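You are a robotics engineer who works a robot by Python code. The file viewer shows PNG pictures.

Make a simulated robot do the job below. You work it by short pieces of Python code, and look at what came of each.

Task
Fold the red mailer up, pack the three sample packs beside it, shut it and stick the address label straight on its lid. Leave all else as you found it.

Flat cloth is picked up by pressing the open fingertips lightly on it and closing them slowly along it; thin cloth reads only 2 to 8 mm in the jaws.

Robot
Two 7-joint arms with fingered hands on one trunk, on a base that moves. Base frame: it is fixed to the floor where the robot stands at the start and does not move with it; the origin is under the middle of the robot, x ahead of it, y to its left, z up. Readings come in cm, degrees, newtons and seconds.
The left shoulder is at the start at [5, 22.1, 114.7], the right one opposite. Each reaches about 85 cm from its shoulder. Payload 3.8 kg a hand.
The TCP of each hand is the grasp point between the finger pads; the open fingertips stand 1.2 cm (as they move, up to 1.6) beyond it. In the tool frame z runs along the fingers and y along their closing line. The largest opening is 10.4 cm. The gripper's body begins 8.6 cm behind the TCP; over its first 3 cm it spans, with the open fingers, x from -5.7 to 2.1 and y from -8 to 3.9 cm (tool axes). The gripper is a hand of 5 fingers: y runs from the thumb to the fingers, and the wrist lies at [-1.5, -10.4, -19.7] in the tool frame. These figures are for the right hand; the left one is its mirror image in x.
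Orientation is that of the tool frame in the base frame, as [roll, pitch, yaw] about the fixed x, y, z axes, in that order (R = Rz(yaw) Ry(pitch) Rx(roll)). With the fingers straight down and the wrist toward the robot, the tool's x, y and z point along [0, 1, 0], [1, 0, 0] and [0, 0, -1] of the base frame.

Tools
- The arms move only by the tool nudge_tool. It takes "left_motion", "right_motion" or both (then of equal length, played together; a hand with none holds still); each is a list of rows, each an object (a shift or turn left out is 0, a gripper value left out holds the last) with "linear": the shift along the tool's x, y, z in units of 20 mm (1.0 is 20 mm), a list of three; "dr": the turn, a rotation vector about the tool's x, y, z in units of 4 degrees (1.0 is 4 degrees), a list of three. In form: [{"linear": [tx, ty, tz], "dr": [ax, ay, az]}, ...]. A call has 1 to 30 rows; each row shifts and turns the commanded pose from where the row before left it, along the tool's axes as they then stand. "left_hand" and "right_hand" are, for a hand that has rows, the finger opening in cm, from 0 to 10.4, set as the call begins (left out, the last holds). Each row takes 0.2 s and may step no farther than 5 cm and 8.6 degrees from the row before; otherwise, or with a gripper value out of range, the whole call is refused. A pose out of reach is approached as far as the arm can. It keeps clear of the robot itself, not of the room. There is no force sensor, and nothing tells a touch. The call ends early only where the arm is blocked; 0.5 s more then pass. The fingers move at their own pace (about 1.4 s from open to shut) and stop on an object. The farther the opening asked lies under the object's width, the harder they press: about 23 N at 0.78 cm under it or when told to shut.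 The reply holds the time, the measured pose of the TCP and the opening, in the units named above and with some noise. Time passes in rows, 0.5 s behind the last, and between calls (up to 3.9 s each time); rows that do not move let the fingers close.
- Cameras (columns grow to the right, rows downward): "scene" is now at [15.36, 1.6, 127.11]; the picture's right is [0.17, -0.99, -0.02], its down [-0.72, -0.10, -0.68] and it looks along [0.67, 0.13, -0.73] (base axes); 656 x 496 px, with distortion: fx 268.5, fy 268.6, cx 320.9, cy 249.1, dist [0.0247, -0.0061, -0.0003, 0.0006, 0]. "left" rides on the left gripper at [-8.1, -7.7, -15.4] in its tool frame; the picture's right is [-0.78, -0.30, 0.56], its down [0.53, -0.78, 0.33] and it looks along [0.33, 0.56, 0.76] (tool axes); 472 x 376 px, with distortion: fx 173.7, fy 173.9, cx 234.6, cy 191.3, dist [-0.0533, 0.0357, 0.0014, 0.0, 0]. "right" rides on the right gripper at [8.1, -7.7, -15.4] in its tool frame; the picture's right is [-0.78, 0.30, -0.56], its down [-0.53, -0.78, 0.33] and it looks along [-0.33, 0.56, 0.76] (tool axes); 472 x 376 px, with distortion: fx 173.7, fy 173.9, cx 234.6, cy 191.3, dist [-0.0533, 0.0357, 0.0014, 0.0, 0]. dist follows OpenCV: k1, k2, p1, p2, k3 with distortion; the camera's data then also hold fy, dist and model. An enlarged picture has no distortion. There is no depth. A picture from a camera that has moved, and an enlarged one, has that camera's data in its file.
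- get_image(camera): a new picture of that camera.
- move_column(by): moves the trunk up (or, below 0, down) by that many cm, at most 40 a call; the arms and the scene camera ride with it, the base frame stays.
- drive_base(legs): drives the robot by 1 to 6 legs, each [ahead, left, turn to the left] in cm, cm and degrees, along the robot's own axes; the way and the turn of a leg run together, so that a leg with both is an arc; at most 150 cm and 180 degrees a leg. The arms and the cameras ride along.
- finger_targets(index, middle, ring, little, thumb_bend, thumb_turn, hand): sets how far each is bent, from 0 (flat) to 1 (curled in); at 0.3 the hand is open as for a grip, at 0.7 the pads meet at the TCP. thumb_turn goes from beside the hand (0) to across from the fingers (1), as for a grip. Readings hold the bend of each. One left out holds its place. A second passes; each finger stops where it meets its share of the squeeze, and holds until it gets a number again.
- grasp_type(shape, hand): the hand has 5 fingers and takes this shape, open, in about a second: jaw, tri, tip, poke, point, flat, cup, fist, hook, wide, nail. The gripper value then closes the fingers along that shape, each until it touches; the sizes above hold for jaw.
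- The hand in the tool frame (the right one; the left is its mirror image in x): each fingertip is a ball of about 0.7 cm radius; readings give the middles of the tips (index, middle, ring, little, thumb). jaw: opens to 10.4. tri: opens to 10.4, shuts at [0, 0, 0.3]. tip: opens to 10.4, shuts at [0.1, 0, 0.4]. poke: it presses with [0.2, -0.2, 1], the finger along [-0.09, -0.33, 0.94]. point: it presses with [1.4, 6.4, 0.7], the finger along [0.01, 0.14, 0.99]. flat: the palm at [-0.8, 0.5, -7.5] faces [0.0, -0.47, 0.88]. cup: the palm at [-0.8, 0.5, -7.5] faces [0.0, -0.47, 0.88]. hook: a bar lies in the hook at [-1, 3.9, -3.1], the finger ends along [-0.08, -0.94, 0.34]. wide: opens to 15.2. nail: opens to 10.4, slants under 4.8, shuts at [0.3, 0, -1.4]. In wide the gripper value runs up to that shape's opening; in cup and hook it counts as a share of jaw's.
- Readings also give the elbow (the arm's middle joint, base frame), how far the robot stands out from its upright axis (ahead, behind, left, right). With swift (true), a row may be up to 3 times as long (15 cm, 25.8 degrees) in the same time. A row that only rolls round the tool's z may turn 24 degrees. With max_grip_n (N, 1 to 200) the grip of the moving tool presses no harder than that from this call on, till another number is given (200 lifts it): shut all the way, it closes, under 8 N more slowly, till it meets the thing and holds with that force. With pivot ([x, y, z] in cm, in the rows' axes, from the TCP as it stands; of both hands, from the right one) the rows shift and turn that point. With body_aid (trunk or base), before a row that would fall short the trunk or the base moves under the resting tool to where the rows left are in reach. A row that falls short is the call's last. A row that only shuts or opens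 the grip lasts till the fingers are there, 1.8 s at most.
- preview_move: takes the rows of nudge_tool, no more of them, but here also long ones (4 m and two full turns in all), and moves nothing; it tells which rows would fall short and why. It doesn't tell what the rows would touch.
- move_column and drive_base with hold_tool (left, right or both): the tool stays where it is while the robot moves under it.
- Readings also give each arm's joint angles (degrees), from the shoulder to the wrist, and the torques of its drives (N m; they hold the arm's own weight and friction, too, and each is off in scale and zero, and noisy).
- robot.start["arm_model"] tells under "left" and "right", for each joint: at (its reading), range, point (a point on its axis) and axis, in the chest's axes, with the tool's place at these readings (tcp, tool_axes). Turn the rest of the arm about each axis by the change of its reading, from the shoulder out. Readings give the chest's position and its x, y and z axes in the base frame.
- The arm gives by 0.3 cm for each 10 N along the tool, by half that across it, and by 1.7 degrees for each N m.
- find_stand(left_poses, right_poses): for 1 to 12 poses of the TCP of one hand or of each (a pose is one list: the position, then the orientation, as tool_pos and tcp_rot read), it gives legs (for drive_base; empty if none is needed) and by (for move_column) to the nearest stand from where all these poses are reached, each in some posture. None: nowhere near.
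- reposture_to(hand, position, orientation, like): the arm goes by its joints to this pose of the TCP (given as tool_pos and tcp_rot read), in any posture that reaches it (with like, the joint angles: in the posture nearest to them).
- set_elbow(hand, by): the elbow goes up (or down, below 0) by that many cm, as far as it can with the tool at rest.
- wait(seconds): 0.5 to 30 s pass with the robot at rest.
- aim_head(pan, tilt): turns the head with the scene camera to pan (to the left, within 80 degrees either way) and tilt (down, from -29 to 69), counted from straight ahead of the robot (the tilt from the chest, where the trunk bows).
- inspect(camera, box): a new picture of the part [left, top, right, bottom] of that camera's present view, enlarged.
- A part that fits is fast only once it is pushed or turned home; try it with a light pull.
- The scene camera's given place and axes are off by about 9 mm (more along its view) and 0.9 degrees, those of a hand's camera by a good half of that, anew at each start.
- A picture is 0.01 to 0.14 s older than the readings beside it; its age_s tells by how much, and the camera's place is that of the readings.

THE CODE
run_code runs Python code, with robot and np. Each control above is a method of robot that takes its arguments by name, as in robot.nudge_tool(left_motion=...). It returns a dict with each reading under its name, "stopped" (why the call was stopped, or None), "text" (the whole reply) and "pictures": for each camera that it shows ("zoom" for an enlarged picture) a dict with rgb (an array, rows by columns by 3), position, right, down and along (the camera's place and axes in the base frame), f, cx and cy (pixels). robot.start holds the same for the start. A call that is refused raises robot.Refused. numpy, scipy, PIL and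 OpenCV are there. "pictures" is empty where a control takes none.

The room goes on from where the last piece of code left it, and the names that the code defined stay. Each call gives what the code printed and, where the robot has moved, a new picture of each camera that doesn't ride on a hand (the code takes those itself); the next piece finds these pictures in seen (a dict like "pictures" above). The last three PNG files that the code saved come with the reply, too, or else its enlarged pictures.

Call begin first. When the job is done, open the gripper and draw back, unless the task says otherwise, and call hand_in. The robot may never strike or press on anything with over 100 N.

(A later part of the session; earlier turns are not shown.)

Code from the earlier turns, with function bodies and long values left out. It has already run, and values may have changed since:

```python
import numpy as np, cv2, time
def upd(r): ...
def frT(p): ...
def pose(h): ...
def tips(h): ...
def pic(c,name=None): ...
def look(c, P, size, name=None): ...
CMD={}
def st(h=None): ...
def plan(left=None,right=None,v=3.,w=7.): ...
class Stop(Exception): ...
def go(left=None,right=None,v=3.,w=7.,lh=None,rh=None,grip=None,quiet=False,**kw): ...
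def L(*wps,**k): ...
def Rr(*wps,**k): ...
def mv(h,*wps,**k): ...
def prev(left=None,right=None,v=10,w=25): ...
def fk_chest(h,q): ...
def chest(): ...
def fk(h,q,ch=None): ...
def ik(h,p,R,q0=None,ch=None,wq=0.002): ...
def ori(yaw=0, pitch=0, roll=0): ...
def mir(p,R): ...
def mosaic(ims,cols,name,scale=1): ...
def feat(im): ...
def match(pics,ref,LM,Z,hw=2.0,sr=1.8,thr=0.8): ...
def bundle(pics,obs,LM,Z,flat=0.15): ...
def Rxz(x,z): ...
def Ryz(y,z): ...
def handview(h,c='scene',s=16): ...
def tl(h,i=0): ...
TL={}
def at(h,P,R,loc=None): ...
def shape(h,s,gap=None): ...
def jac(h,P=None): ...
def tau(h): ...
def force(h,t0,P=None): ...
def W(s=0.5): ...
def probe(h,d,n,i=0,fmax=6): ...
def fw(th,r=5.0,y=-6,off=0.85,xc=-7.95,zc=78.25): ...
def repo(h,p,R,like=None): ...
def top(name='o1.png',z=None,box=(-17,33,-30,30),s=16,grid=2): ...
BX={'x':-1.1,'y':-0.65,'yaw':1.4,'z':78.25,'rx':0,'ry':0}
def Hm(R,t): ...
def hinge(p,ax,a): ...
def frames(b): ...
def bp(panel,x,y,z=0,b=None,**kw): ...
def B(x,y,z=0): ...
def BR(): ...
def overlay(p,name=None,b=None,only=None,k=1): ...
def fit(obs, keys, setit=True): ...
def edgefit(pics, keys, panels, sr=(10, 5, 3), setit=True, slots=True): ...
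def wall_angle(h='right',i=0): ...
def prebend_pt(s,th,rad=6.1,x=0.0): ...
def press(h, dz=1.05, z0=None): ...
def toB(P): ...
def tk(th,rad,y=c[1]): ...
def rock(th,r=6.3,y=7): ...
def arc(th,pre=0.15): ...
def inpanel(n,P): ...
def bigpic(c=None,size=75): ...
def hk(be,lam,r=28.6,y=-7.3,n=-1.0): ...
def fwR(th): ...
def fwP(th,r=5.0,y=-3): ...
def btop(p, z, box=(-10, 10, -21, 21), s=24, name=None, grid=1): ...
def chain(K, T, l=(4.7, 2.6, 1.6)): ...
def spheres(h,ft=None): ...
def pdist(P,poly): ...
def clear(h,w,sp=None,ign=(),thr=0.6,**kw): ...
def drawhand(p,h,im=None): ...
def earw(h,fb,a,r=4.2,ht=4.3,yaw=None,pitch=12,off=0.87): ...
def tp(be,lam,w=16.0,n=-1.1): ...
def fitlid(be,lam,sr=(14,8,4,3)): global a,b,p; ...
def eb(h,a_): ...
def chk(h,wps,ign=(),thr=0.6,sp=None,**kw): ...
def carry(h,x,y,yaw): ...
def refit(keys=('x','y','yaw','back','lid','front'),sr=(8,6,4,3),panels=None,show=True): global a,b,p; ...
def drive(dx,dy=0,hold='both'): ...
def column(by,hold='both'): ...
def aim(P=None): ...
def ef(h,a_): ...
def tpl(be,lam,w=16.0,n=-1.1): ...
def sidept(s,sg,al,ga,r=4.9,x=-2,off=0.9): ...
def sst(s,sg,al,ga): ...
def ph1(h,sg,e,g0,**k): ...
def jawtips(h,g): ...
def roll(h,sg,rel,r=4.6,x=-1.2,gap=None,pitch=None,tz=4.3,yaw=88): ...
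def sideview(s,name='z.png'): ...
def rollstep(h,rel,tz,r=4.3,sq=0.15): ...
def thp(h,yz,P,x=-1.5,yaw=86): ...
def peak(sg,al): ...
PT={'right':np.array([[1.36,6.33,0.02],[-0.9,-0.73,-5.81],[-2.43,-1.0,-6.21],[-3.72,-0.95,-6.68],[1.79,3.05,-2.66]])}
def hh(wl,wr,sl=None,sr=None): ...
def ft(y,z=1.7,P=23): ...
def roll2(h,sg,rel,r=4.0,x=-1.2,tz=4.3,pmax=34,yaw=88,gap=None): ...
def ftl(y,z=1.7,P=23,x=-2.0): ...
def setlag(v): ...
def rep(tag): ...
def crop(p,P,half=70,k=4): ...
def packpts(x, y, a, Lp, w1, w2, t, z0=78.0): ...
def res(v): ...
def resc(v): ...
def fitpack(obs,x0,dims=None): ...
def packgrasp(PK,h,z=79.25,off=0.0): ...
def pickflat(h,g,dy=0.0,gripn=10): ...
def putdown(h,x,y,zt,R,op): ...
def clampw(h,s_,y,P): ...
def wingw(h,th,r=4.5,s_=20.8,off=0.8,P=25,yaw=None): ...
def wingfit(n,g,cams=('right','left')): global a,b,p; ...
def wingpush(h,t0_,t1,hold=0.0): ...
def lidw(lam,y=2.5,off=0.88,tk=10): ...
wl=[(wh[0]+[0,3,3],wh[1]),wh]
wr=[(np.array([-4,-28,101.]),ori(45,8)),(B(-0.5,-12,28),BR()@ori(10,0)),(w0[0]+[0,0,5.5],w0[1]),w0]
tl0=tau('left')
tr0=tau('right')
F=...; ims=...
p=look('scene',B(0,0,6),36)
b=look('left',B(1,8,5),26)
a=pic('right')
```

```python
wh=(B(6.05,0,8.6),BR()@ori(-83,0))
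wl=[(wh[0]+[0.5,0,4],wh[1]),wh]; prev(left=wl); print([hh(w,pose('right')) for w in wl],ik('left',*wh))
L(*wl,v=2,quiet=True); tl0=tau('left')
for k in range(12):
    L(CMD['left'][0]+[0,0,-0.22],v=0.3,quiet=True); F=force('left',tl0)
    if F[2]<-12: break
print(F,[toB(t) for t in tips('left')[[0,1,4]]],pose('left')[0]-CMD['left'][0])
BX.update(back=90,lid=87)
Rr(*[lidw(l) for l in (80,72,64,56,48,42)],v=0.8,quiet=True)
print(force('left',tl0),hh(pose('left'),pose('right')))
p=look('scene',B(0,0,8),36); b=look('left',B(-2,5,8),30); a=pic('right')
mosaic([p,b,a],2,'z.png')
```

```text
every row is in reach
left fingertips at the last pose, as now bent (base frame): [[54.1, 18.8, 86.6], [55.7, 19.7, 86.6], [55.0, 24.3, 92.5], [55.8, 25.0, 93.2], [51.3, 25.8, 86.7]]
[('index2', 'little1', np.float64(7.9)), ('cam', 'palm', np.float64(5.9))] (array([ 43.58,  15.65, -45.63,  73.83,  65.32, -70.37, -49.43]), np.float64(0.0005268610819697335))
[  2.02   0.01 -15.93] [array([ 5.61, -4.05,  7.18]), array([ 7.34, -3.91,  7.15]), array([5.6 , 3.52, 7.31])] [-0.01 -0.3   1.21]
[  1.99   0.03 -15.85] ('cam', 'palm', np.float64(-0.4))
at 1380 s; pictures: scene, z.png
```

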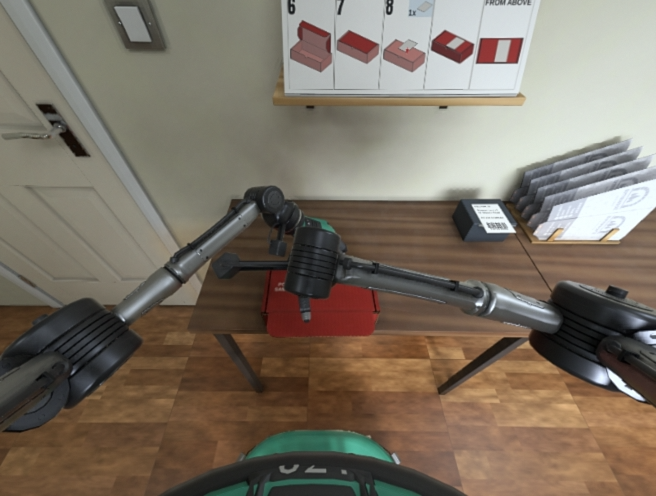

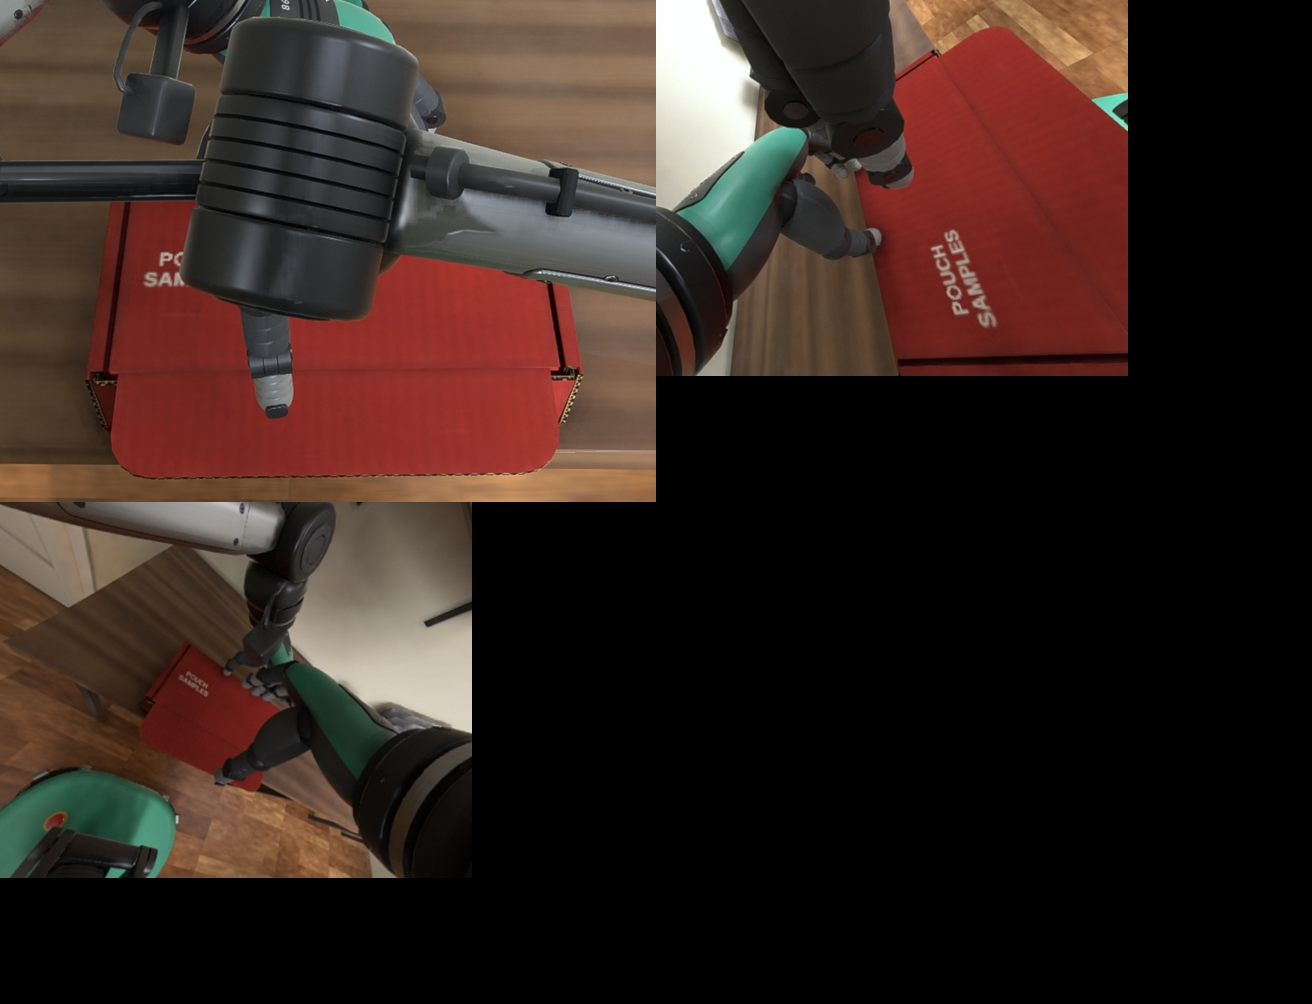

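```python
w=(B(-12,-6,15),BR()@ori(10,5)); print(hh(pose('left'),w)); prev(right=[w]); Rr(w,v=2,quiet=True)
shape('right','point'); TL['right']=PT['right'][0]
def fulc(eps,r=4.9,xf=-7.0):
    e=np.radians(eps); C=np.array([6.45-12.45*np.cos(e),6.3+12.45*np.sin(e)]); v=np.array([xf,6.3])-C
    psi=np.arctan2(-v[1],-v[0])-np.arcsin(0.15/np.linalg.norm(v))
    d=np.array([-np.cos(psi),-np.sin(psi)]); n=np.array([-np.sin(psi),np.cos(psi)])
    return C+r*d+0.87*n,np.degrees(psi)+eps
def pw(xz,P=8,yaw=15,y=0.0): return at('right',B(xz[0],y,xz[1]),BR()@ori(yaw,P),PT['right'][0])
E1=[0.7,1.3,2,3,4,5,6.5,8,10]
for e in E1:
    b_,th=fulc(e); w=pw(b_); print(e,np.round(b_,2),round(th),clear('right',w,lid=90-e,tuck=th,back=90,thr=0.4),hh(pose('left'),w)[2],np.round(ik('right',*w)[0]))
wr=[pw(fulc(0.7)[0]+[0,2.5])]; prev(right=wr+[pw(fulc(e)[0]) for e in E1])
```

```text
('cam', 'index1', np.float64(9.4))
every row is in reach
right fingertips at the last pose, as now bent (base frame): [[43.2, 13.7, 93.5], [44.1, 12.3, 93.4], [45.1, 10.8, 93.8], [45.5, 9.3, 95.5], [33.8, 7.1, 92.5]]
right point [[1.44, 6.29, 0.03], [-0.96, -0.7, -5.78], [-2.48, -0.97, -6.16], [-3.66, -1.05, -6.67], [1.85, 3.1, -2.68]] 9.61
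0.7 [-10.9    7.31] 1 index3/tuck 0.0 13.3 [ 35.  47. -93. 134. -14. -77.  81.]
1.3 [-10.97   6.81] 9 index3/tuck 0.0 13.6 [ 35.  46. -93. 133. -14. -76.  81.]
2 [-10.95   6.27] 17 index3/tuck 0.0 13.9 [ 34.  46. -93. 132. -15. -75.  82.]
3 [-10.78   5.63] 29 index3/tuck 0.0 14.2 [ 34.  46. -93. 131. -15. -74.  82.]
4 [-10.53   5.17] 38 index3/tuck 0.0 14.3 [ 34.  46. -93. 130. -15. -74.  82.]
5 [-10.25   4.88] 45 index3/tuck 0.0 14.3 [ 34.  46. -93. 129. -15. -73.  82.]
6.5 [-9.86  4.67] 54 index3/tuck 0.1 14.2 [ 34.  45. -93. 128. -15. -72.  82.]
8 [-9.53  4.65] 61 index3/tuck 0.1 14.0 [ 34.  45. -92. 128. -14. -72.  82.]
10 [-9.16  4.78] 68 index3/tuck 0.1 13.7 [ 35.  45. -92. 128. -14. -72.  82.]
every row is in reach
right fingertips at the last pose, as now bent (base frame): [[39.0, 16.8, 83.1], [34.3, 10.2, 87.8], [34.9, 8.8, 88.2], [35.6, 7.8, 88.7], [36.0, 15.0, 85.3]]
at 1384 s; pictures: scene
```

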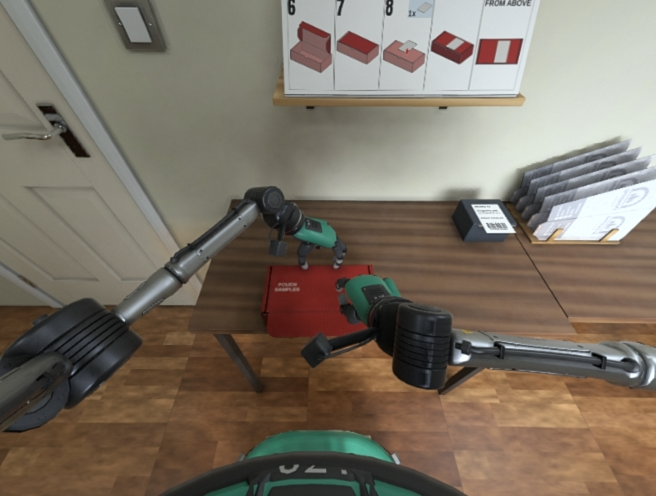

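```python
def pw(xz,P=8,yaw=30,y=0.0): return at('right',B(xz[0],y,xz[1]),BR()@ori(yaw,P),PT['right'][0])
Rr(pw([-10.8,11.5]),v=2,quiet=True); upd(robot.set_elbow(hand='right',by=-10)); st()
p=look('scene',B(0,0,6),36); b=look('left',B(-4,4,6),26)
edgefit([p,b],['lid','tuck'],['lid','tuck'],sr=(6,4,3))
Rr(pw([-10.8,8.6]),v=1,quiet=True); tr0=tau('right'); ims=[]
for e in E1:
    b_,th=fulc(e); Rr(pw(b_),v=0.35,quiet=True); F=force('right',tr0,tips('right')[0]); print(e,round(th),F,toB(tips('right')[0]),force('left',tl0))
    if e in (3,6.5,10): BX.update(lid=90-e,tuck=th); ims+=[overlay(look('left',B(-4,6,6),22),only=['lid','tuck']),look('right',B(-6,4,5),24)]
    if np.linalg.norm(F)>22: break
mosaic(ims,2,'z.png')
```

```text
left pos [ 3.48 -2.96 85.86] rpy [179.8  -0.3   7.7] err [ 0.   -0.28  1.21] [-0.2 -0.3 -0.1] gap 5.99 q [ 43.  16. -47.  72.  66. -69. -51.]
right pos [-18.15  -7.25  88.82] rpy [171.9   0.1 120.9] err [-0.1   0.06 -0.07] [-0.  -0.1  0.1] gap 9.61 q [-12.  39. -39. 141.   0. -62.  26.]
{'lid': 88.94, 'tuck': 1.29} n 59 med px 1.38
0.7 1 [ 0.09  0.93 -0.02] [-10.9    0.03   7.33] [  2.16  -1.38 -16.15]
1.3 9 [-0.5   0.14 -1.48] [-10.95   0.04   6.86] [  0.16   0.37 -14.32]
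2 17 [ 1.97  3.12 -5.59] [-10.89   0.07   6.43] [ -0.24   0.5  -14.17]
3 29 [ 2.74  2.28 -7.78] [-10.83   0.01   6.12] [ -0.63   0.06 -14.78]
4 38 [  4.47   3.7  -10.05] [-10.66  -0.03   5.69] [ -1.17   0.53 -13.77]
5 45 [  6.27   4.08 -10.14] [-10.56  -0.     5.41] [ -0.85   0.34 -13.93]
6.5 54 [ 7.87  3.01 -8.44] [-10.4    0.12   5.07] [ -1.02   0.25 -14.29]
8 61 [ 9.17  1.65 -6.58] [-10.17   0.03   4.8 ] [ -1.1    0.21 -14.02]
10 68 [10.32  1.5  -5.3 ] [-9.69  0.19  4.87] [ -2.64   0.56 -13.82]
at 1396 s; pictures: scene, z.png
```

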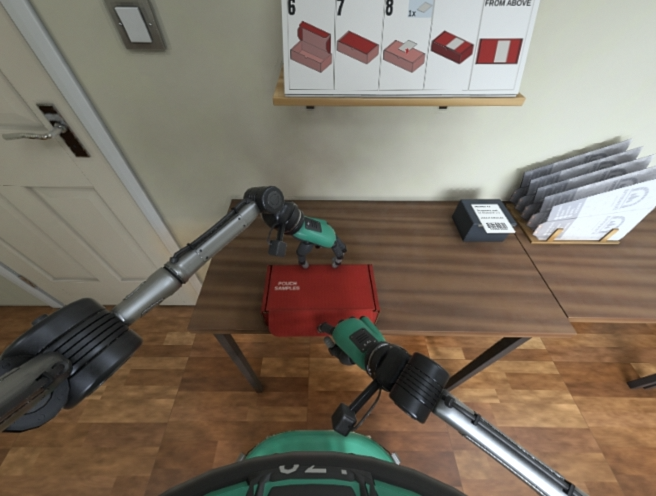

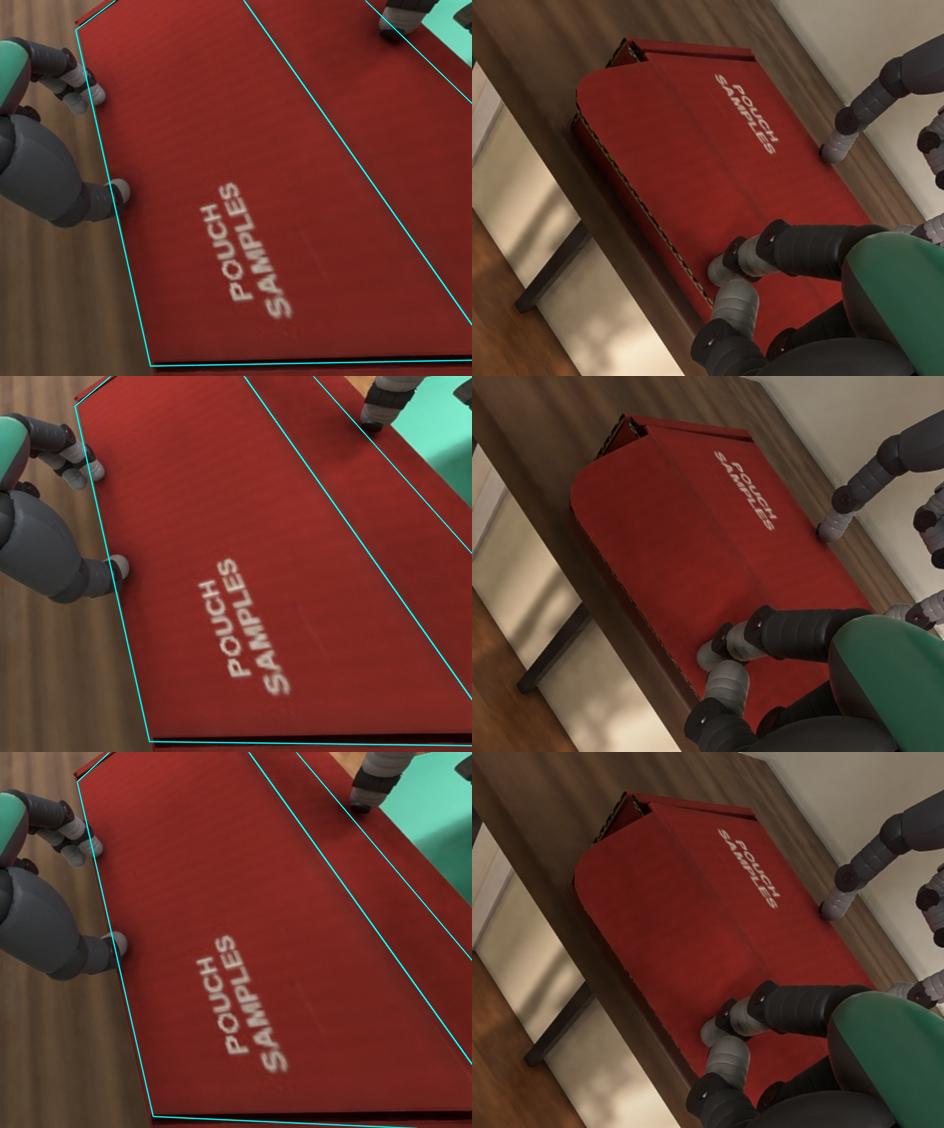

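```python
def lidfit(e,th,y=5):
    global p,a,b
    BX.update(lid=90-e,tuck=th)
    p=look('scene',B(-2,0,6),34); a=look('right',B(-6,7,6),18); b=look('left',B(-3,8,6),24)
    edgefit([p,a,b],['lid','tuck'],['lid','tuck','wingL'],sr=(10,6,4,3))
    o=['lid','tuck','wingL','front']
    return [overlay(p,only=o),a,overlay(a,only=o),overlay(b,only=o)]
for e in (12,14,16):
    b_,th=fulc(e); Rr(pw(b_),v=0.3,quiet=True); F=force('right',tr0,tips('right')[0]); print(e,np.round(b_,2),round(th),F,toB(tips('right')[0]),force('left',tl0))
    if np.linalg.norm(F)>18: break
mosaic(lidfit(12,72),2,'z.png')
```

```text
12 [-8.87  5.03] 73 [ 9.66  1.42 -4.49] [-9.35  0.15  5.21] [ -2.38   0.33 -14.25]
14 [-8.63  5.34] 77 [10.07  2.68 -5.7 ] [-8.93  0.2   5.79] [ -2.71   0.41 -14.08]
16 [-8.42  5.69] 80 [ 7.97  2.27 -4.83] [-8.93  0.24  5.83] [ -2.1    0.17 -14.27]
{'lid': 76.95, 'tuck': 74.58} n 73 med px 2.25
at 1398 s; pictures: scene, z.png
```

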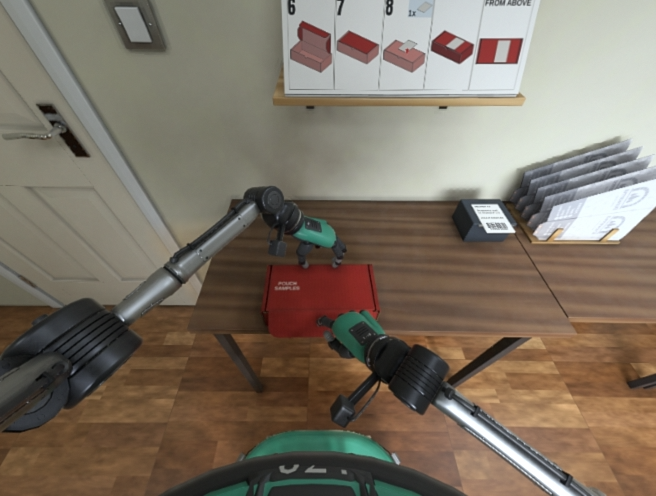

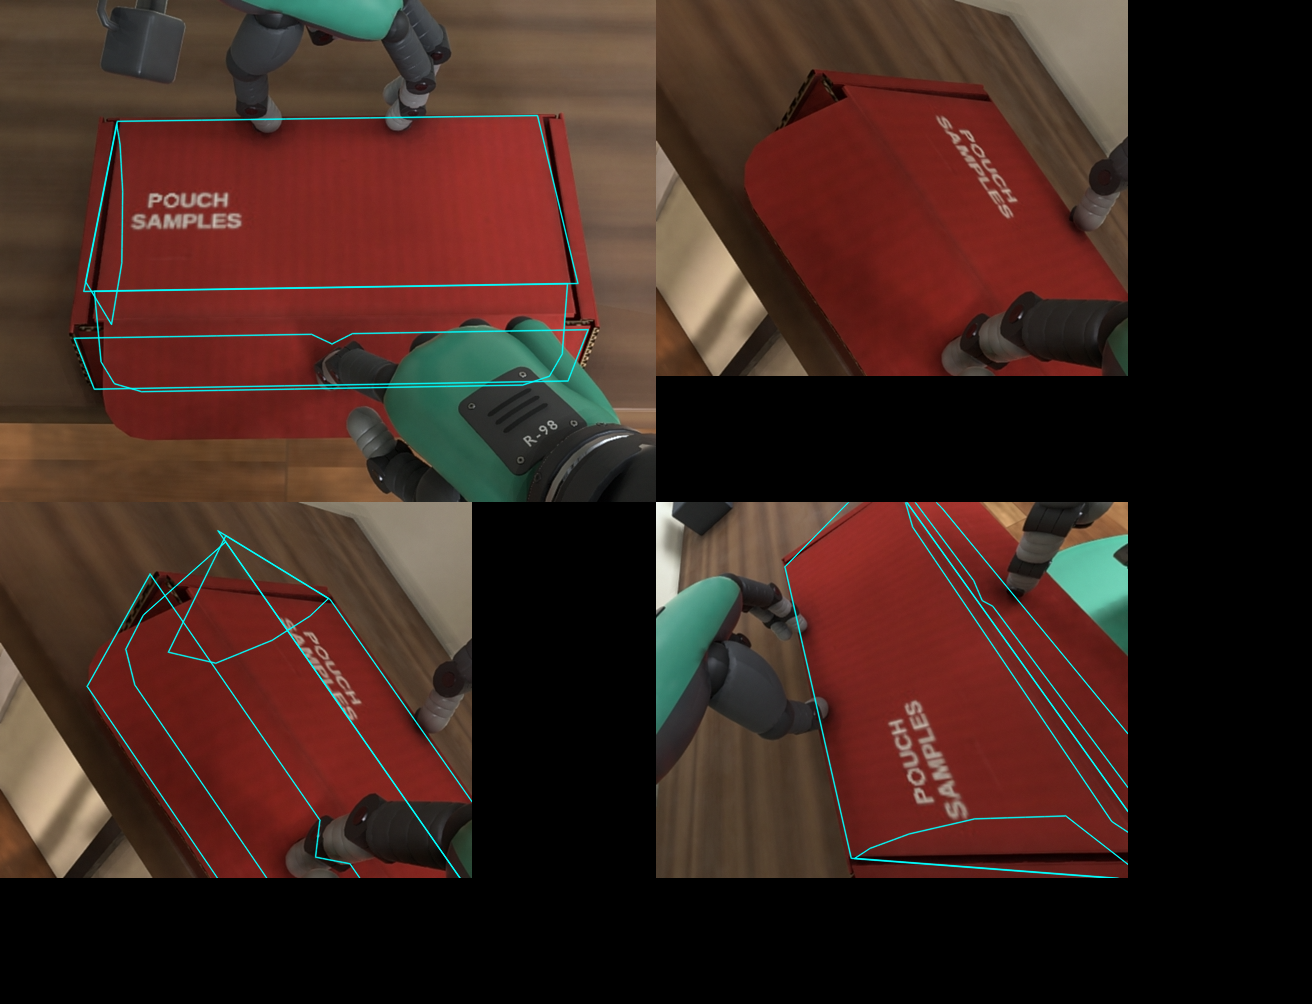

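```python
i1=lidfit(3,48)
Rr(pw([-10.2,7.0]),pw([-12.5,8.5]),v=0.6,quiet=True)
i2=lidfit(2,18)
mosaic([i1[0],i1[2],i2[0],i2[2]],2,'z.png')
```

```text
{'lid': 85.61, 'tuck': 26.66} n 72 med px 2.28
{'lid': 88.51, 'tuck': 22.78} n 71 med px 0.87
at 1401 s; pictures: scene, z.png
```

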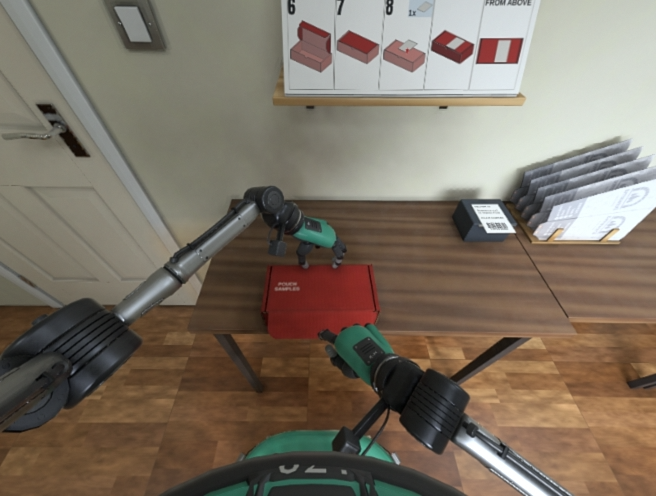

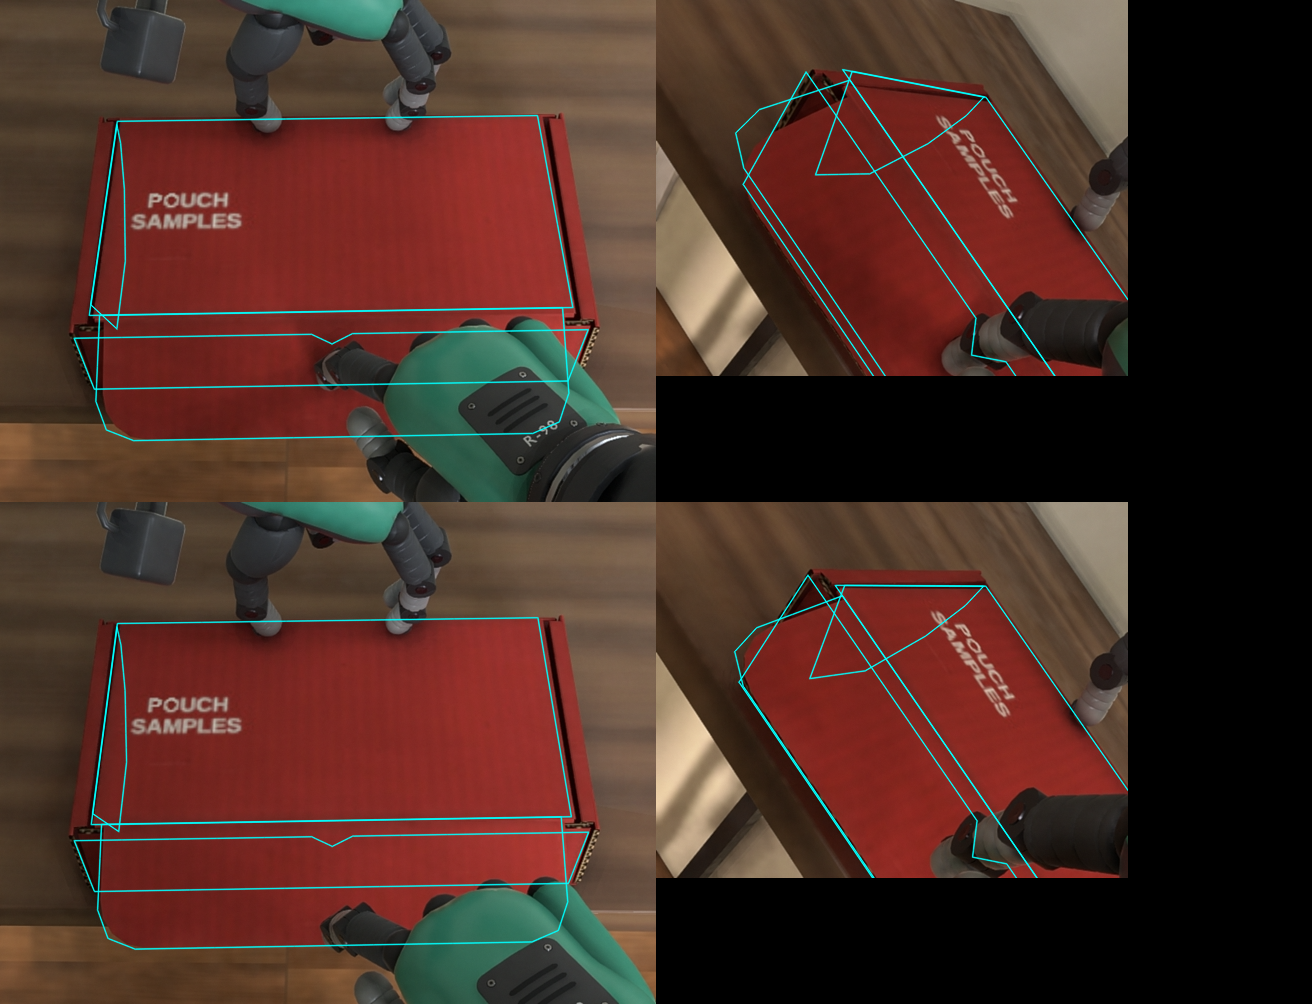

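```python
Rr(pw([-14.5,7.0],yaw=38),v=1.5,quiet=True); st()
BX['front']=90
L(CMD['left'][0]+[0,0,1.3],CMD['left'][0]+[1.0,0,2.4],v=0.4,quiet=True)
ws=(B(8.1,0,5.5),BR()@ori(-83,0))
L((ws[0]+[0.4,0,3],ws[1]),(ws[0]+[0.3,0,0],ws[1]),ws,v=0.8); print([toB(t) for t in tips('left')[[0,1,4]]])
p=look('scene',B(-2,0,6),34); a=look('right',B(-6,7,6),24); b=look('left',B(-3,8,6),24)
o=['lid','tuck','wingL','front']
mosaic([overlay(p,only=o),a,overlay(a,only=o),overlay(b,only=o)],2,'z.png')
```

```text
left pos [ 3.49 -2.86 85.71] rpy [179.9  -0.3   7.7] err [ 0.01 -0.18  1.06] [-0.1 -0.3 -0.1] gap 5.65 q [ 43.  16. -46.  73.  66. -68. -51.]
right pos [-20.97  -7.84  84.28] rpy [172.    0.3 128.8] err [ 0.13  0.13 -0.11] [-0.2 -0.2 -0. ] gap 0.02 q [-16.  46. -41. 137.   2. -49.  24.]
left pos [ 5.42 -2.68 83.98] rpy [180.   -0.2   7.7] err [-0.12 -0.03  0.23] [ 0.  -0.2 -0.1] gap 5.88 q [ 45.  12. -46.  63.  67. -67. -56.]
[array([ 7.48, -3.8 ,  5.31]), array([ 9.32, -3.61,  5.3 ]), array([7.56, 3.76, 5.39])]
at 1405 s; pictures: scene, z.png
```

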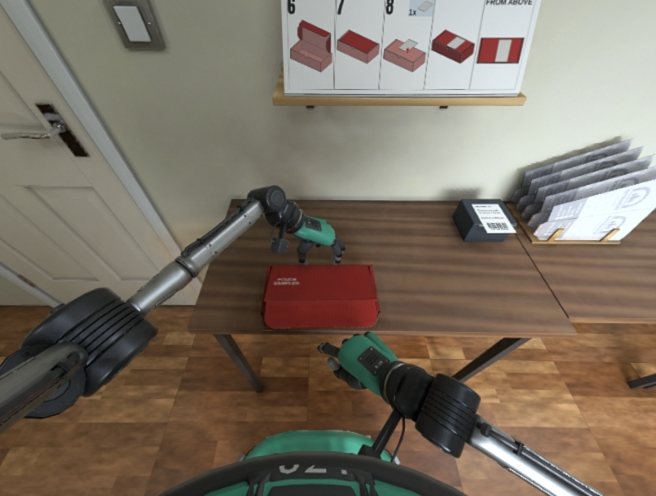

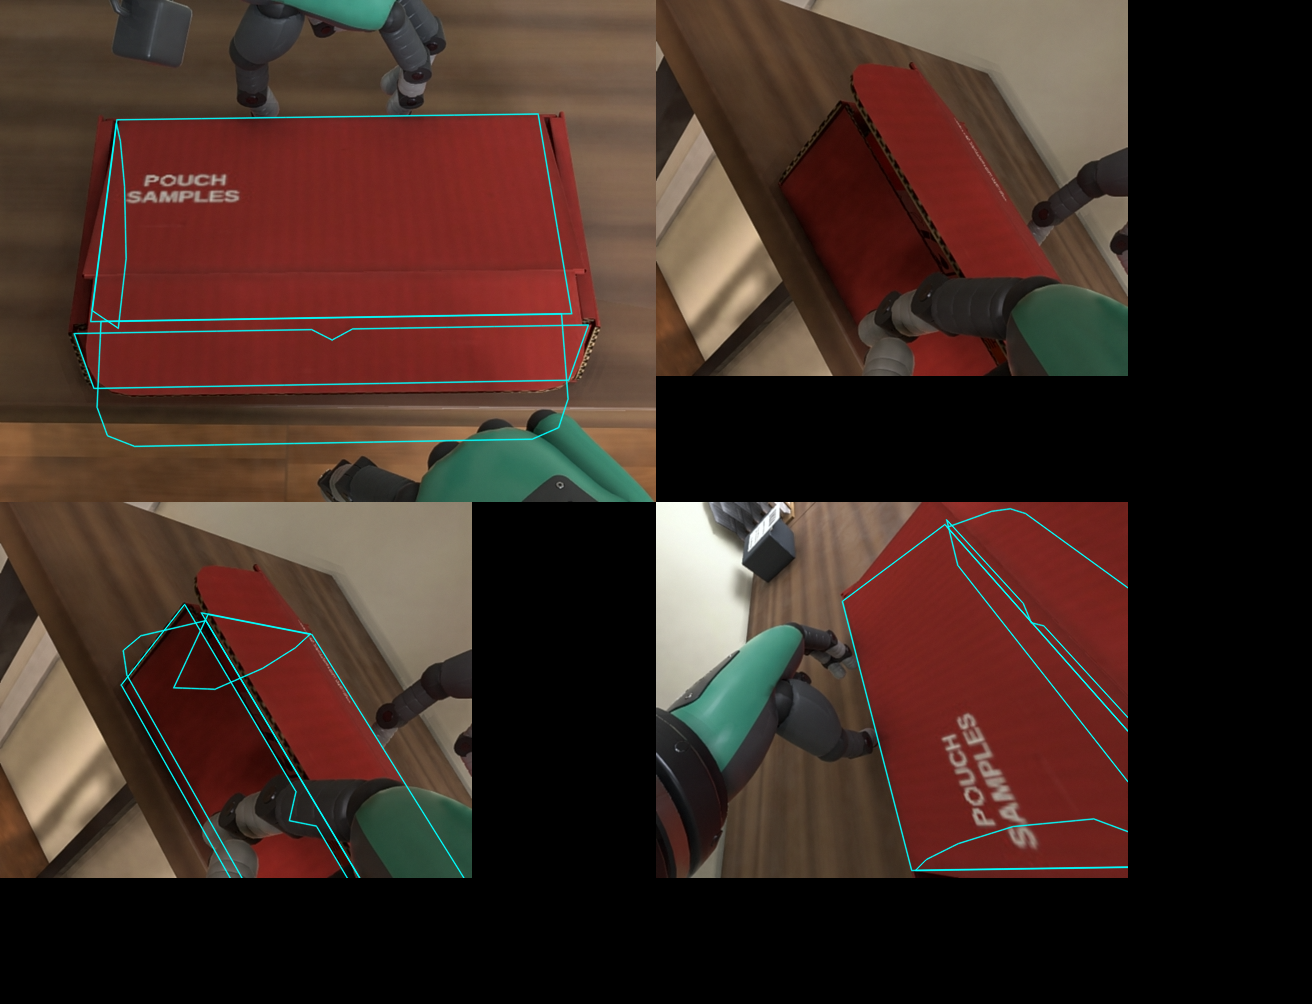

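```python
i1=lidfit(17,23)
def two(E):
    v=np.array(E)-[6.45,6.3]; d=np.linalg.norm(v); th=np.degrees(np.arccos(np.clip((d*d-12.45**2-5.8**2)/(2*12.45*5.8),-1,1)))
    eps=np.degrees(np.arctan2(v[1],-v[0]))+np.degrees(np.arcsin(5.8*np.sin(np.radians(th))/d)); return eps,th
print(toB(bp('tuck',31,0,0)))
EP=[(-11.0,9.0),(-10.3,8.6),(-9.3,8.4),(-8.2,8.3),(-7.1,8.3),(-6.1,8.4),(-5.1,8.5)]
for yaw in (25,12):
  for E in EP:
    e,th=two(E); w=pw([E[0]-0.8,E[1]-1.2],P=0,yaw=yaw); print(yaw,E,round(e),round(th),clear('right',w,lid=90-e,tuck=th,thr=0.5),hh(pose('left'),w)[2],np.round(ik('right',*w)[0]))
mosaic(i1,2,'z.png')
```

```text
{'lid': 72.2, 'tuck': 24.71} n 117 med px 0.38
[-11.16  -0.     9.41]
25 (-11.0, 9.0) 19 31 index3/tuck 0.4 13.5 [-11.  33. -42. 137.  -3. -71.  28.]
25 (-10.3, 8.6) 23 48 index3/tuck 0.4 13.1 [-10.  33. -42. 136.  -2. -71.  28.]
25 (-9.3, 8.4) 27 64 index3/tuck 0.4 12.4 [ -8.  32. -42. 134.  -0. -70.  28.]
25 (-8.2, 8.3) 30 78 index3/tuck 0.4 11.7 [ -6.  32. -41. 133.   1. -70.  27.]
25 (-7.1, 8.3) 33 90 index3/tuck 0.4 10.9 [ -4.  31. -41. 131.   3. -71.  27.]
25 (-6.1, 8.4) 36 101 index3/tuck 0.4 10.3 [ -2.  31. -41. 130.   4. -71.  26.]
25 (-5.1, 8.5) 38 110 index3/tuck 0.4 9.6 [ -0.  30. -41. 128.   5. -71.  26.]
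12 (-11.0, 9.0) 19 31 index3/tuck 0.4 13.3 [-15.  24. -45. 136. -19. -77.  37.]
12 (-10.3, 8.6) 23 48 index3/tuck 0.4 12.9 [-14.  23. -44. 135. -18. -76.  36.]
12 (-9.3, 8.4) 27 64 index3/tuck 0.4 12.2 [-13.  23. -44. 133. -16. -76.  36.]
12 (-8.2, 8.3) 30 78 index3/tuck 0.4 11.4 [-11.  22. -43. 132. -14. -76.  36.]
12 (-7.1, 8.3) 33 90 index3/tuck 0.4 10.7 [ -9.  22. -43. 130. -13. -77.  35.]
12 (-6.1, 8.4) 36 101 index3/tuck 0.4 10.0 [ -7.  22. -42. 129. -12. -77.  35.]
12 (-5.1, 8.5) 38 110 index3/tuck 0.4 9.3 [ -5.  21. -42. 128. -10. -77.  35.]
at 1405 s; pictures: z.png
```

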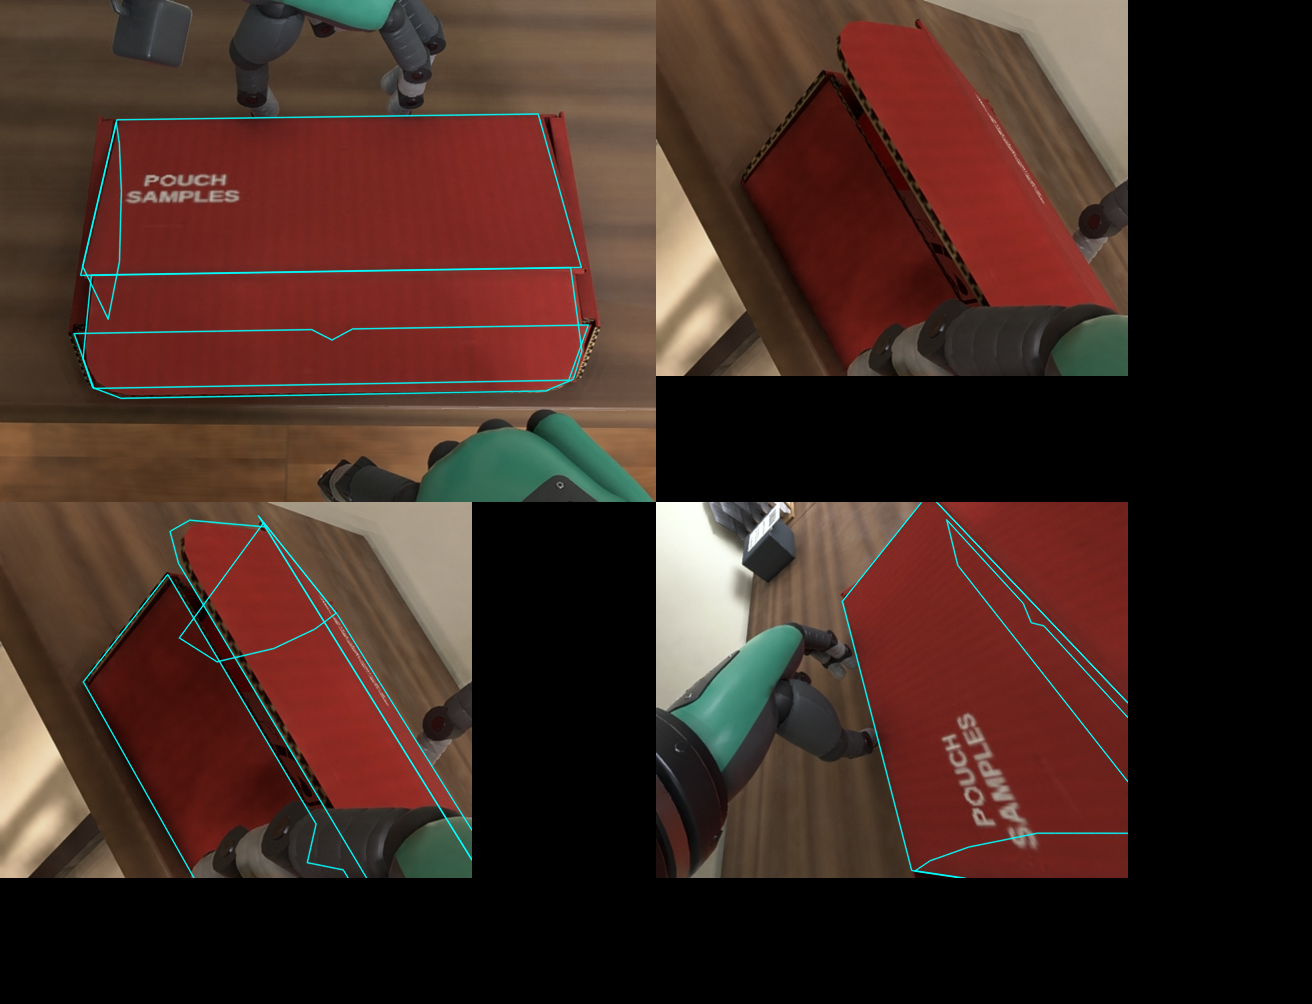

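```python
Rr(pw([-13.0,8.1],P=0,yaw=25),v=1,quiet=True); tr0=tau('right'); tl0=tau('left')
for E in [(-11.5,9.3),(-11.0,9.15),(-10.3,8.9),(-9.5,8.6),(-8.7,8.45)]:
    Rr(pw([E[0]-0.6,E[1]-1.25],P=0,yaw=25),v=0.3,quiet=True); F=force('right',tr0,tips('right')[0]); print(E,F,toB(tips('right')[0]),force('left',tl0),toB(tips('left')[4]))
    if np.linalg.norm(F)>20: break
t=toB(tips('right')[0]); e,th=two((t[0]+0.7,t[2]+1.25)); print(e,th)
mosaic(lidfit(e,th),2,'z.png')
```

```text
(-11.5, 9.3) [ 2.35  1.63 -1.48] [-12.14  -0.01   8.19] [-0.19 -0.03  0.08] [7.56 3.75 5.39]
(-11.0, 9.15) [ 2.99  1.6  -1.3 ] [-11.77   0.07   7.91] [ 0.12 -0.2  -0.02] [7.57 3.75 5.39]
(-10.3, 8.9) [ 2.99  1.07 -0.88] [-10.84   0.03   7.63] [-0.07 -0.2   0.05] [7.55 3.75 5.4 ]
(-9.5, 8.6) [ 3.36  1.56 -1.6 ] [-10.04  -0.04   7.3 ] [-0.79 -0.26  0.38] [7.6  3.76 5.4 ]
(-8.7, 8.45) [ 2.79  1.04 -0.43] [-9.32  0.06  7.11] [-0.72 -0.63 -0.55] [7.59 3.76 5.4 ]
29.12952346704733 72.7893846354184
{'lid': 60.93, 'tuck': 87.35} n 50 med px 0.72
at 1412 s; pictures: scene, z.png
```

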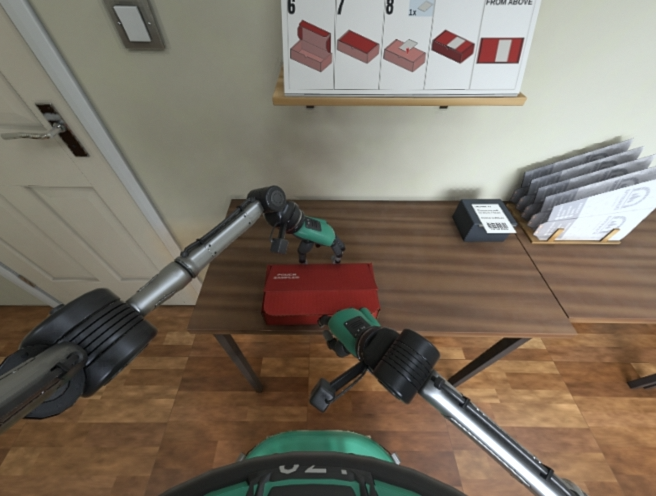

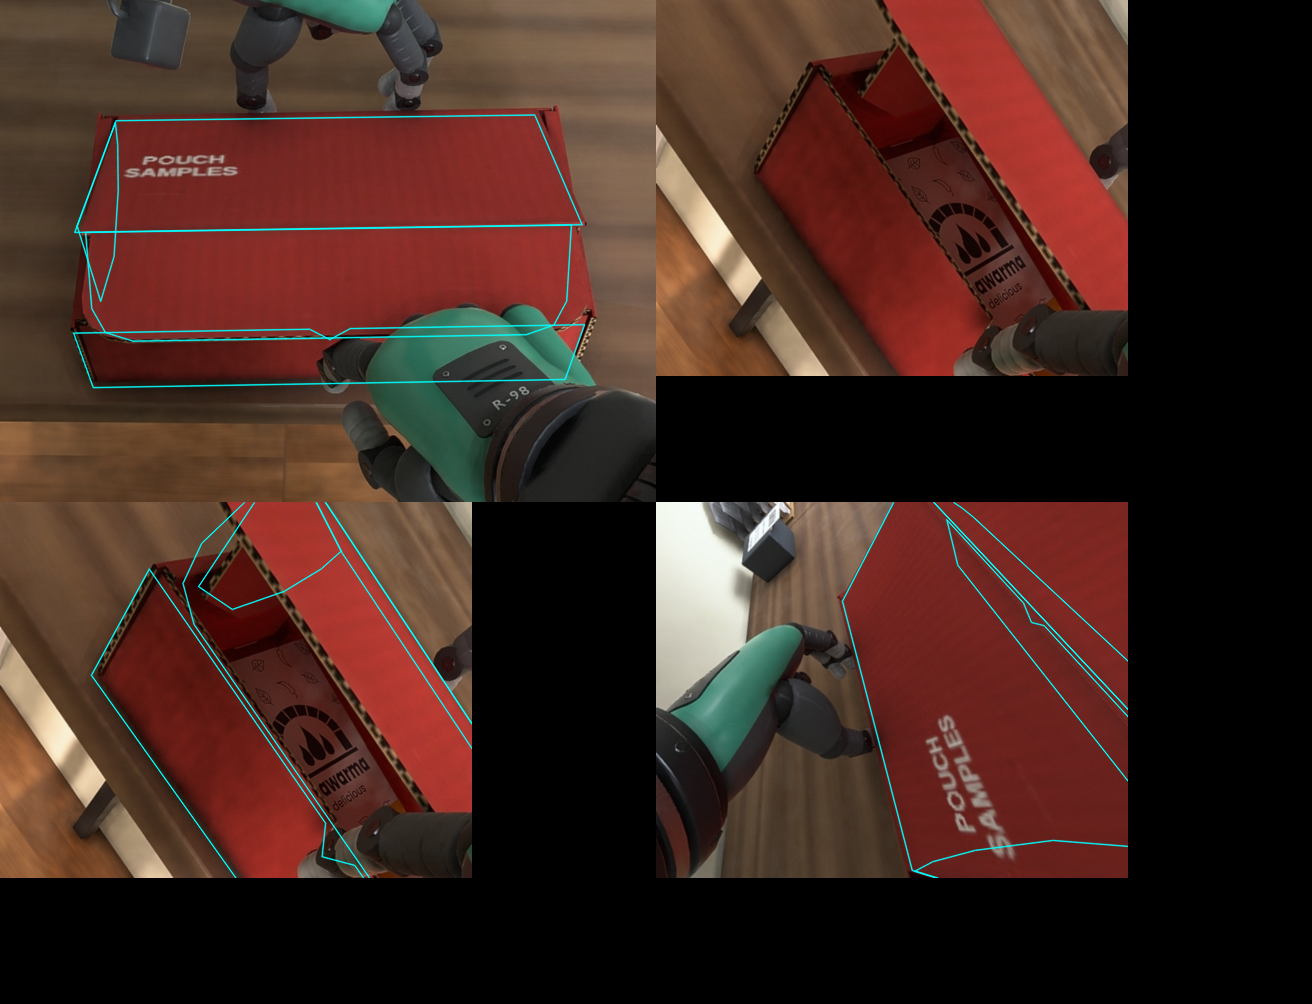

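```python
BX['x']+=0.35
edgefit([p,a],['x','y','yaw'],['front','sideL','sideR'],sr=(6,4,3))
for th in (45,55,65):
    BX.update(lid=61,tuck=th); edgefit([p,a],['lid','tuck'],['tuck'],sr=(10,6,4,3)); print(toB(bp('tuck',31,0,0)))
a2=pic('right'); o=['lid','tuck','wingL','front']
mosaic([overlay(p,only=o),overlay(a,only=o),overlay(a2,only=o,k=1.33),look('right',toB(tips('right')[0])*0+tips('right')[0]+[1,0,2],10)],2,'z.png')
```

```text
{'x': -2.22, 'y': -2.84, 'yaw': 1.31} n 59 med px 0.24
{'lid': 61.55, 'tuck': 26.08} n 21 med px 0.14
[-10.29  -0.    12.47]
{'lid': 61.54, 'tuck': 29.34} n 14 med px 0.16
[-10.3   -0.    12.14]
{'lid': 61.53, 'tuck': 84.53} n 13 med px 0.16
[-7.73 -0.    7.42]
at 1412 s; pictures: z.png
```

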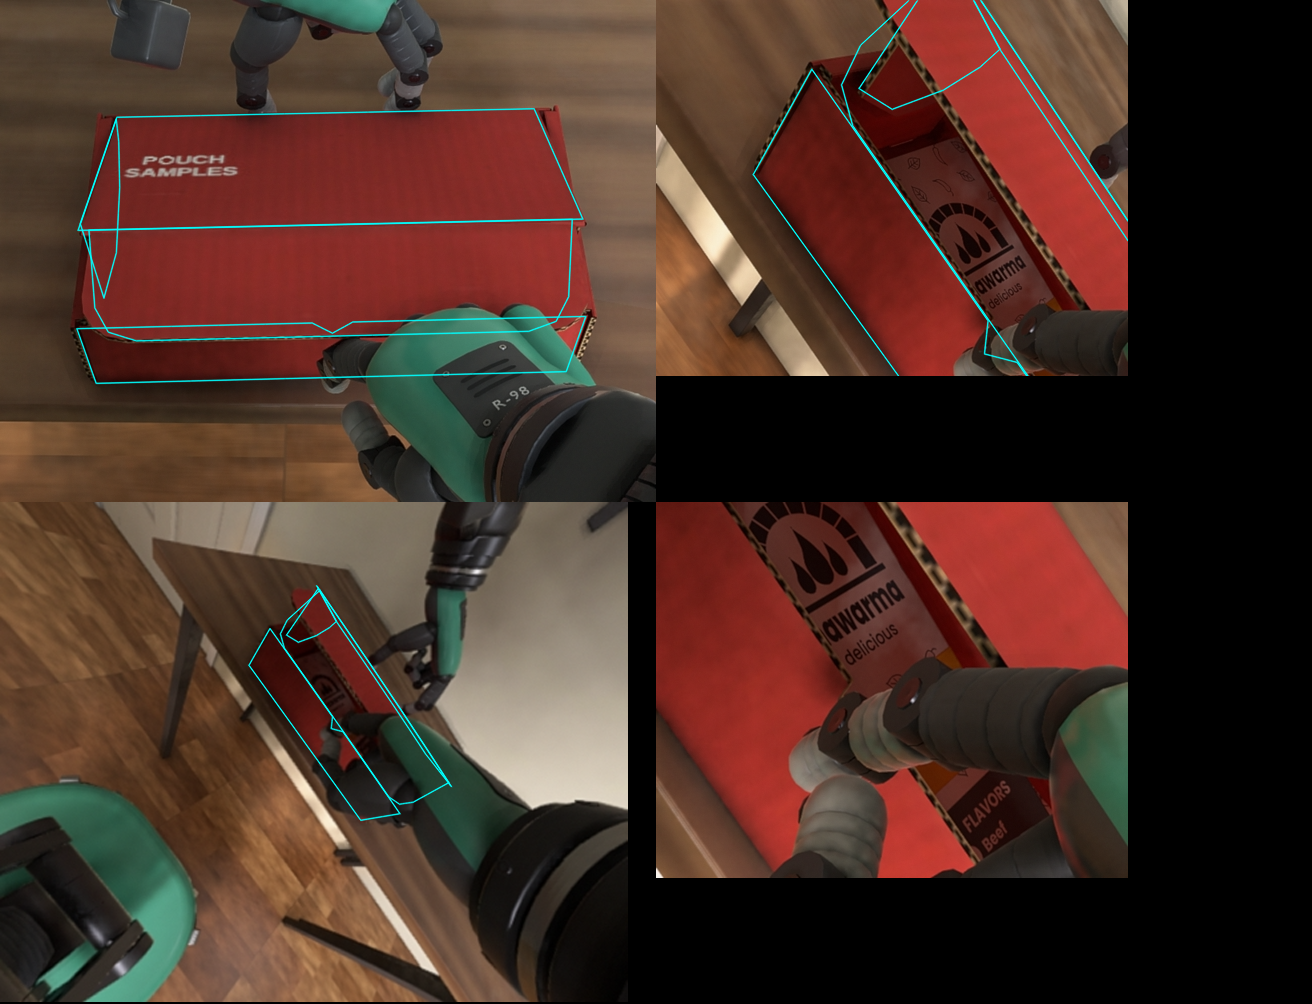

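```python
Rr(pw([-13.5,8.0],P=0,yaw=25),v=0.8,quiet=True)
Rr(pw([-14.0,10.0],P=-22,yaw=25),v=1,w=5); 
i1=lidfit(24,25); E0=toB(bp('tuck',31,0,0))[[0,2]]; print(E0)
u=np.array([6.45,6.3])-E0; d0=np.linalg.norm(u); u/=d0; phi=np.degrees(np.arctan2(u[1],u[0])); print(d0,phi)
def edgepush(d,P,yaw=25,below=1.4):
    E=np.array([6.45,6.3])-u*d; t=np.radians(P+8); n=np.array([np.cos(t),np.sin(t)]); dn=np.array([np.sin(t),-np.cos(t)])
    return pw(E-0.85*n+below*dn,P=P,yaw=yaw),E
Pp=phi+3-8
for d in (d0,17,16,15,14,13,12):
    w,E=edgepush(d,Pp); e,th=two(E); print(round(d,1),np.round(E,1),round(e),round(th),clear('right',w,lid=90-e,tuck=th,thr=0.5),hh(pose('left'),w),np.round(ik('right',*w)[0]))
mosaic(i1,2,'z.png')
```

```text
right pos [-20.94  -6.95  90.79] rpy [-157.8    0.1  116.2] err [-0.07  0.03  0.15] [-0.2  0.1 -0.1] gap 9.61 q [   4.   18.  -40.  134.   11. -109.   22.]
{'lid': 63.83, 'tuck': 30.24} n 72 med px 0.3
[-10.51  11.38]
17.70343229405027 -16.67037758851678
17.7 [-10.5  11.4] 26 30 index3/tuck 0.4 index2/tuck 0.5 ('cam', 'index1', np.float64(9.2)) [   7.   17.  -39.  131.   13. -108.   20.]
17 [-9.8 11.2] 31 46 index3/tuck 0.4 index2/tuck 0.5 ('cam', 'index1', np.float64(8.7)) [   8.   16.  -38.  129.   13. -108.   20.]
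16 [-8.9 10.9] 35 62 index3/tuck 0.4 index2/tuck 0.5 ('cam', 'index1', np.float64(8.1)) [   9.   16.  -38.  127.   14. -107.   19.]
15 [-7.9 10.6] 39 75 index3/tuck 0.4 index2/tuck 0.5 ('cam', 'palm', np.float64(7.5)) [  10.   15.  -38.  125.   14. -106.   19.]
14 [-7.  10.3] 41 87 index3/tuck 0.4 index2/tuck 0.5 ('cam', 'palm', np.float64(7.0)) [  11.   15.  -37.  124.   14. -105.   18.]
13 [-6. 10.] 43 98 index3/tuck 0.4 index2/tuck 0.5 ('cam', 'palm', np.float64(6.5)) [  12.   15.  -37.  121.   15. -105.   17.]
12 [-5.   9.7] 44 108 index3/tuck 0.4 index2/tuck 0.5 ('cam', 'palm', np.float64(6.1)) [  13.   14.  -36.  119.   15. -104.   17.]
at 1415 s; pictures: scene, z.png
```

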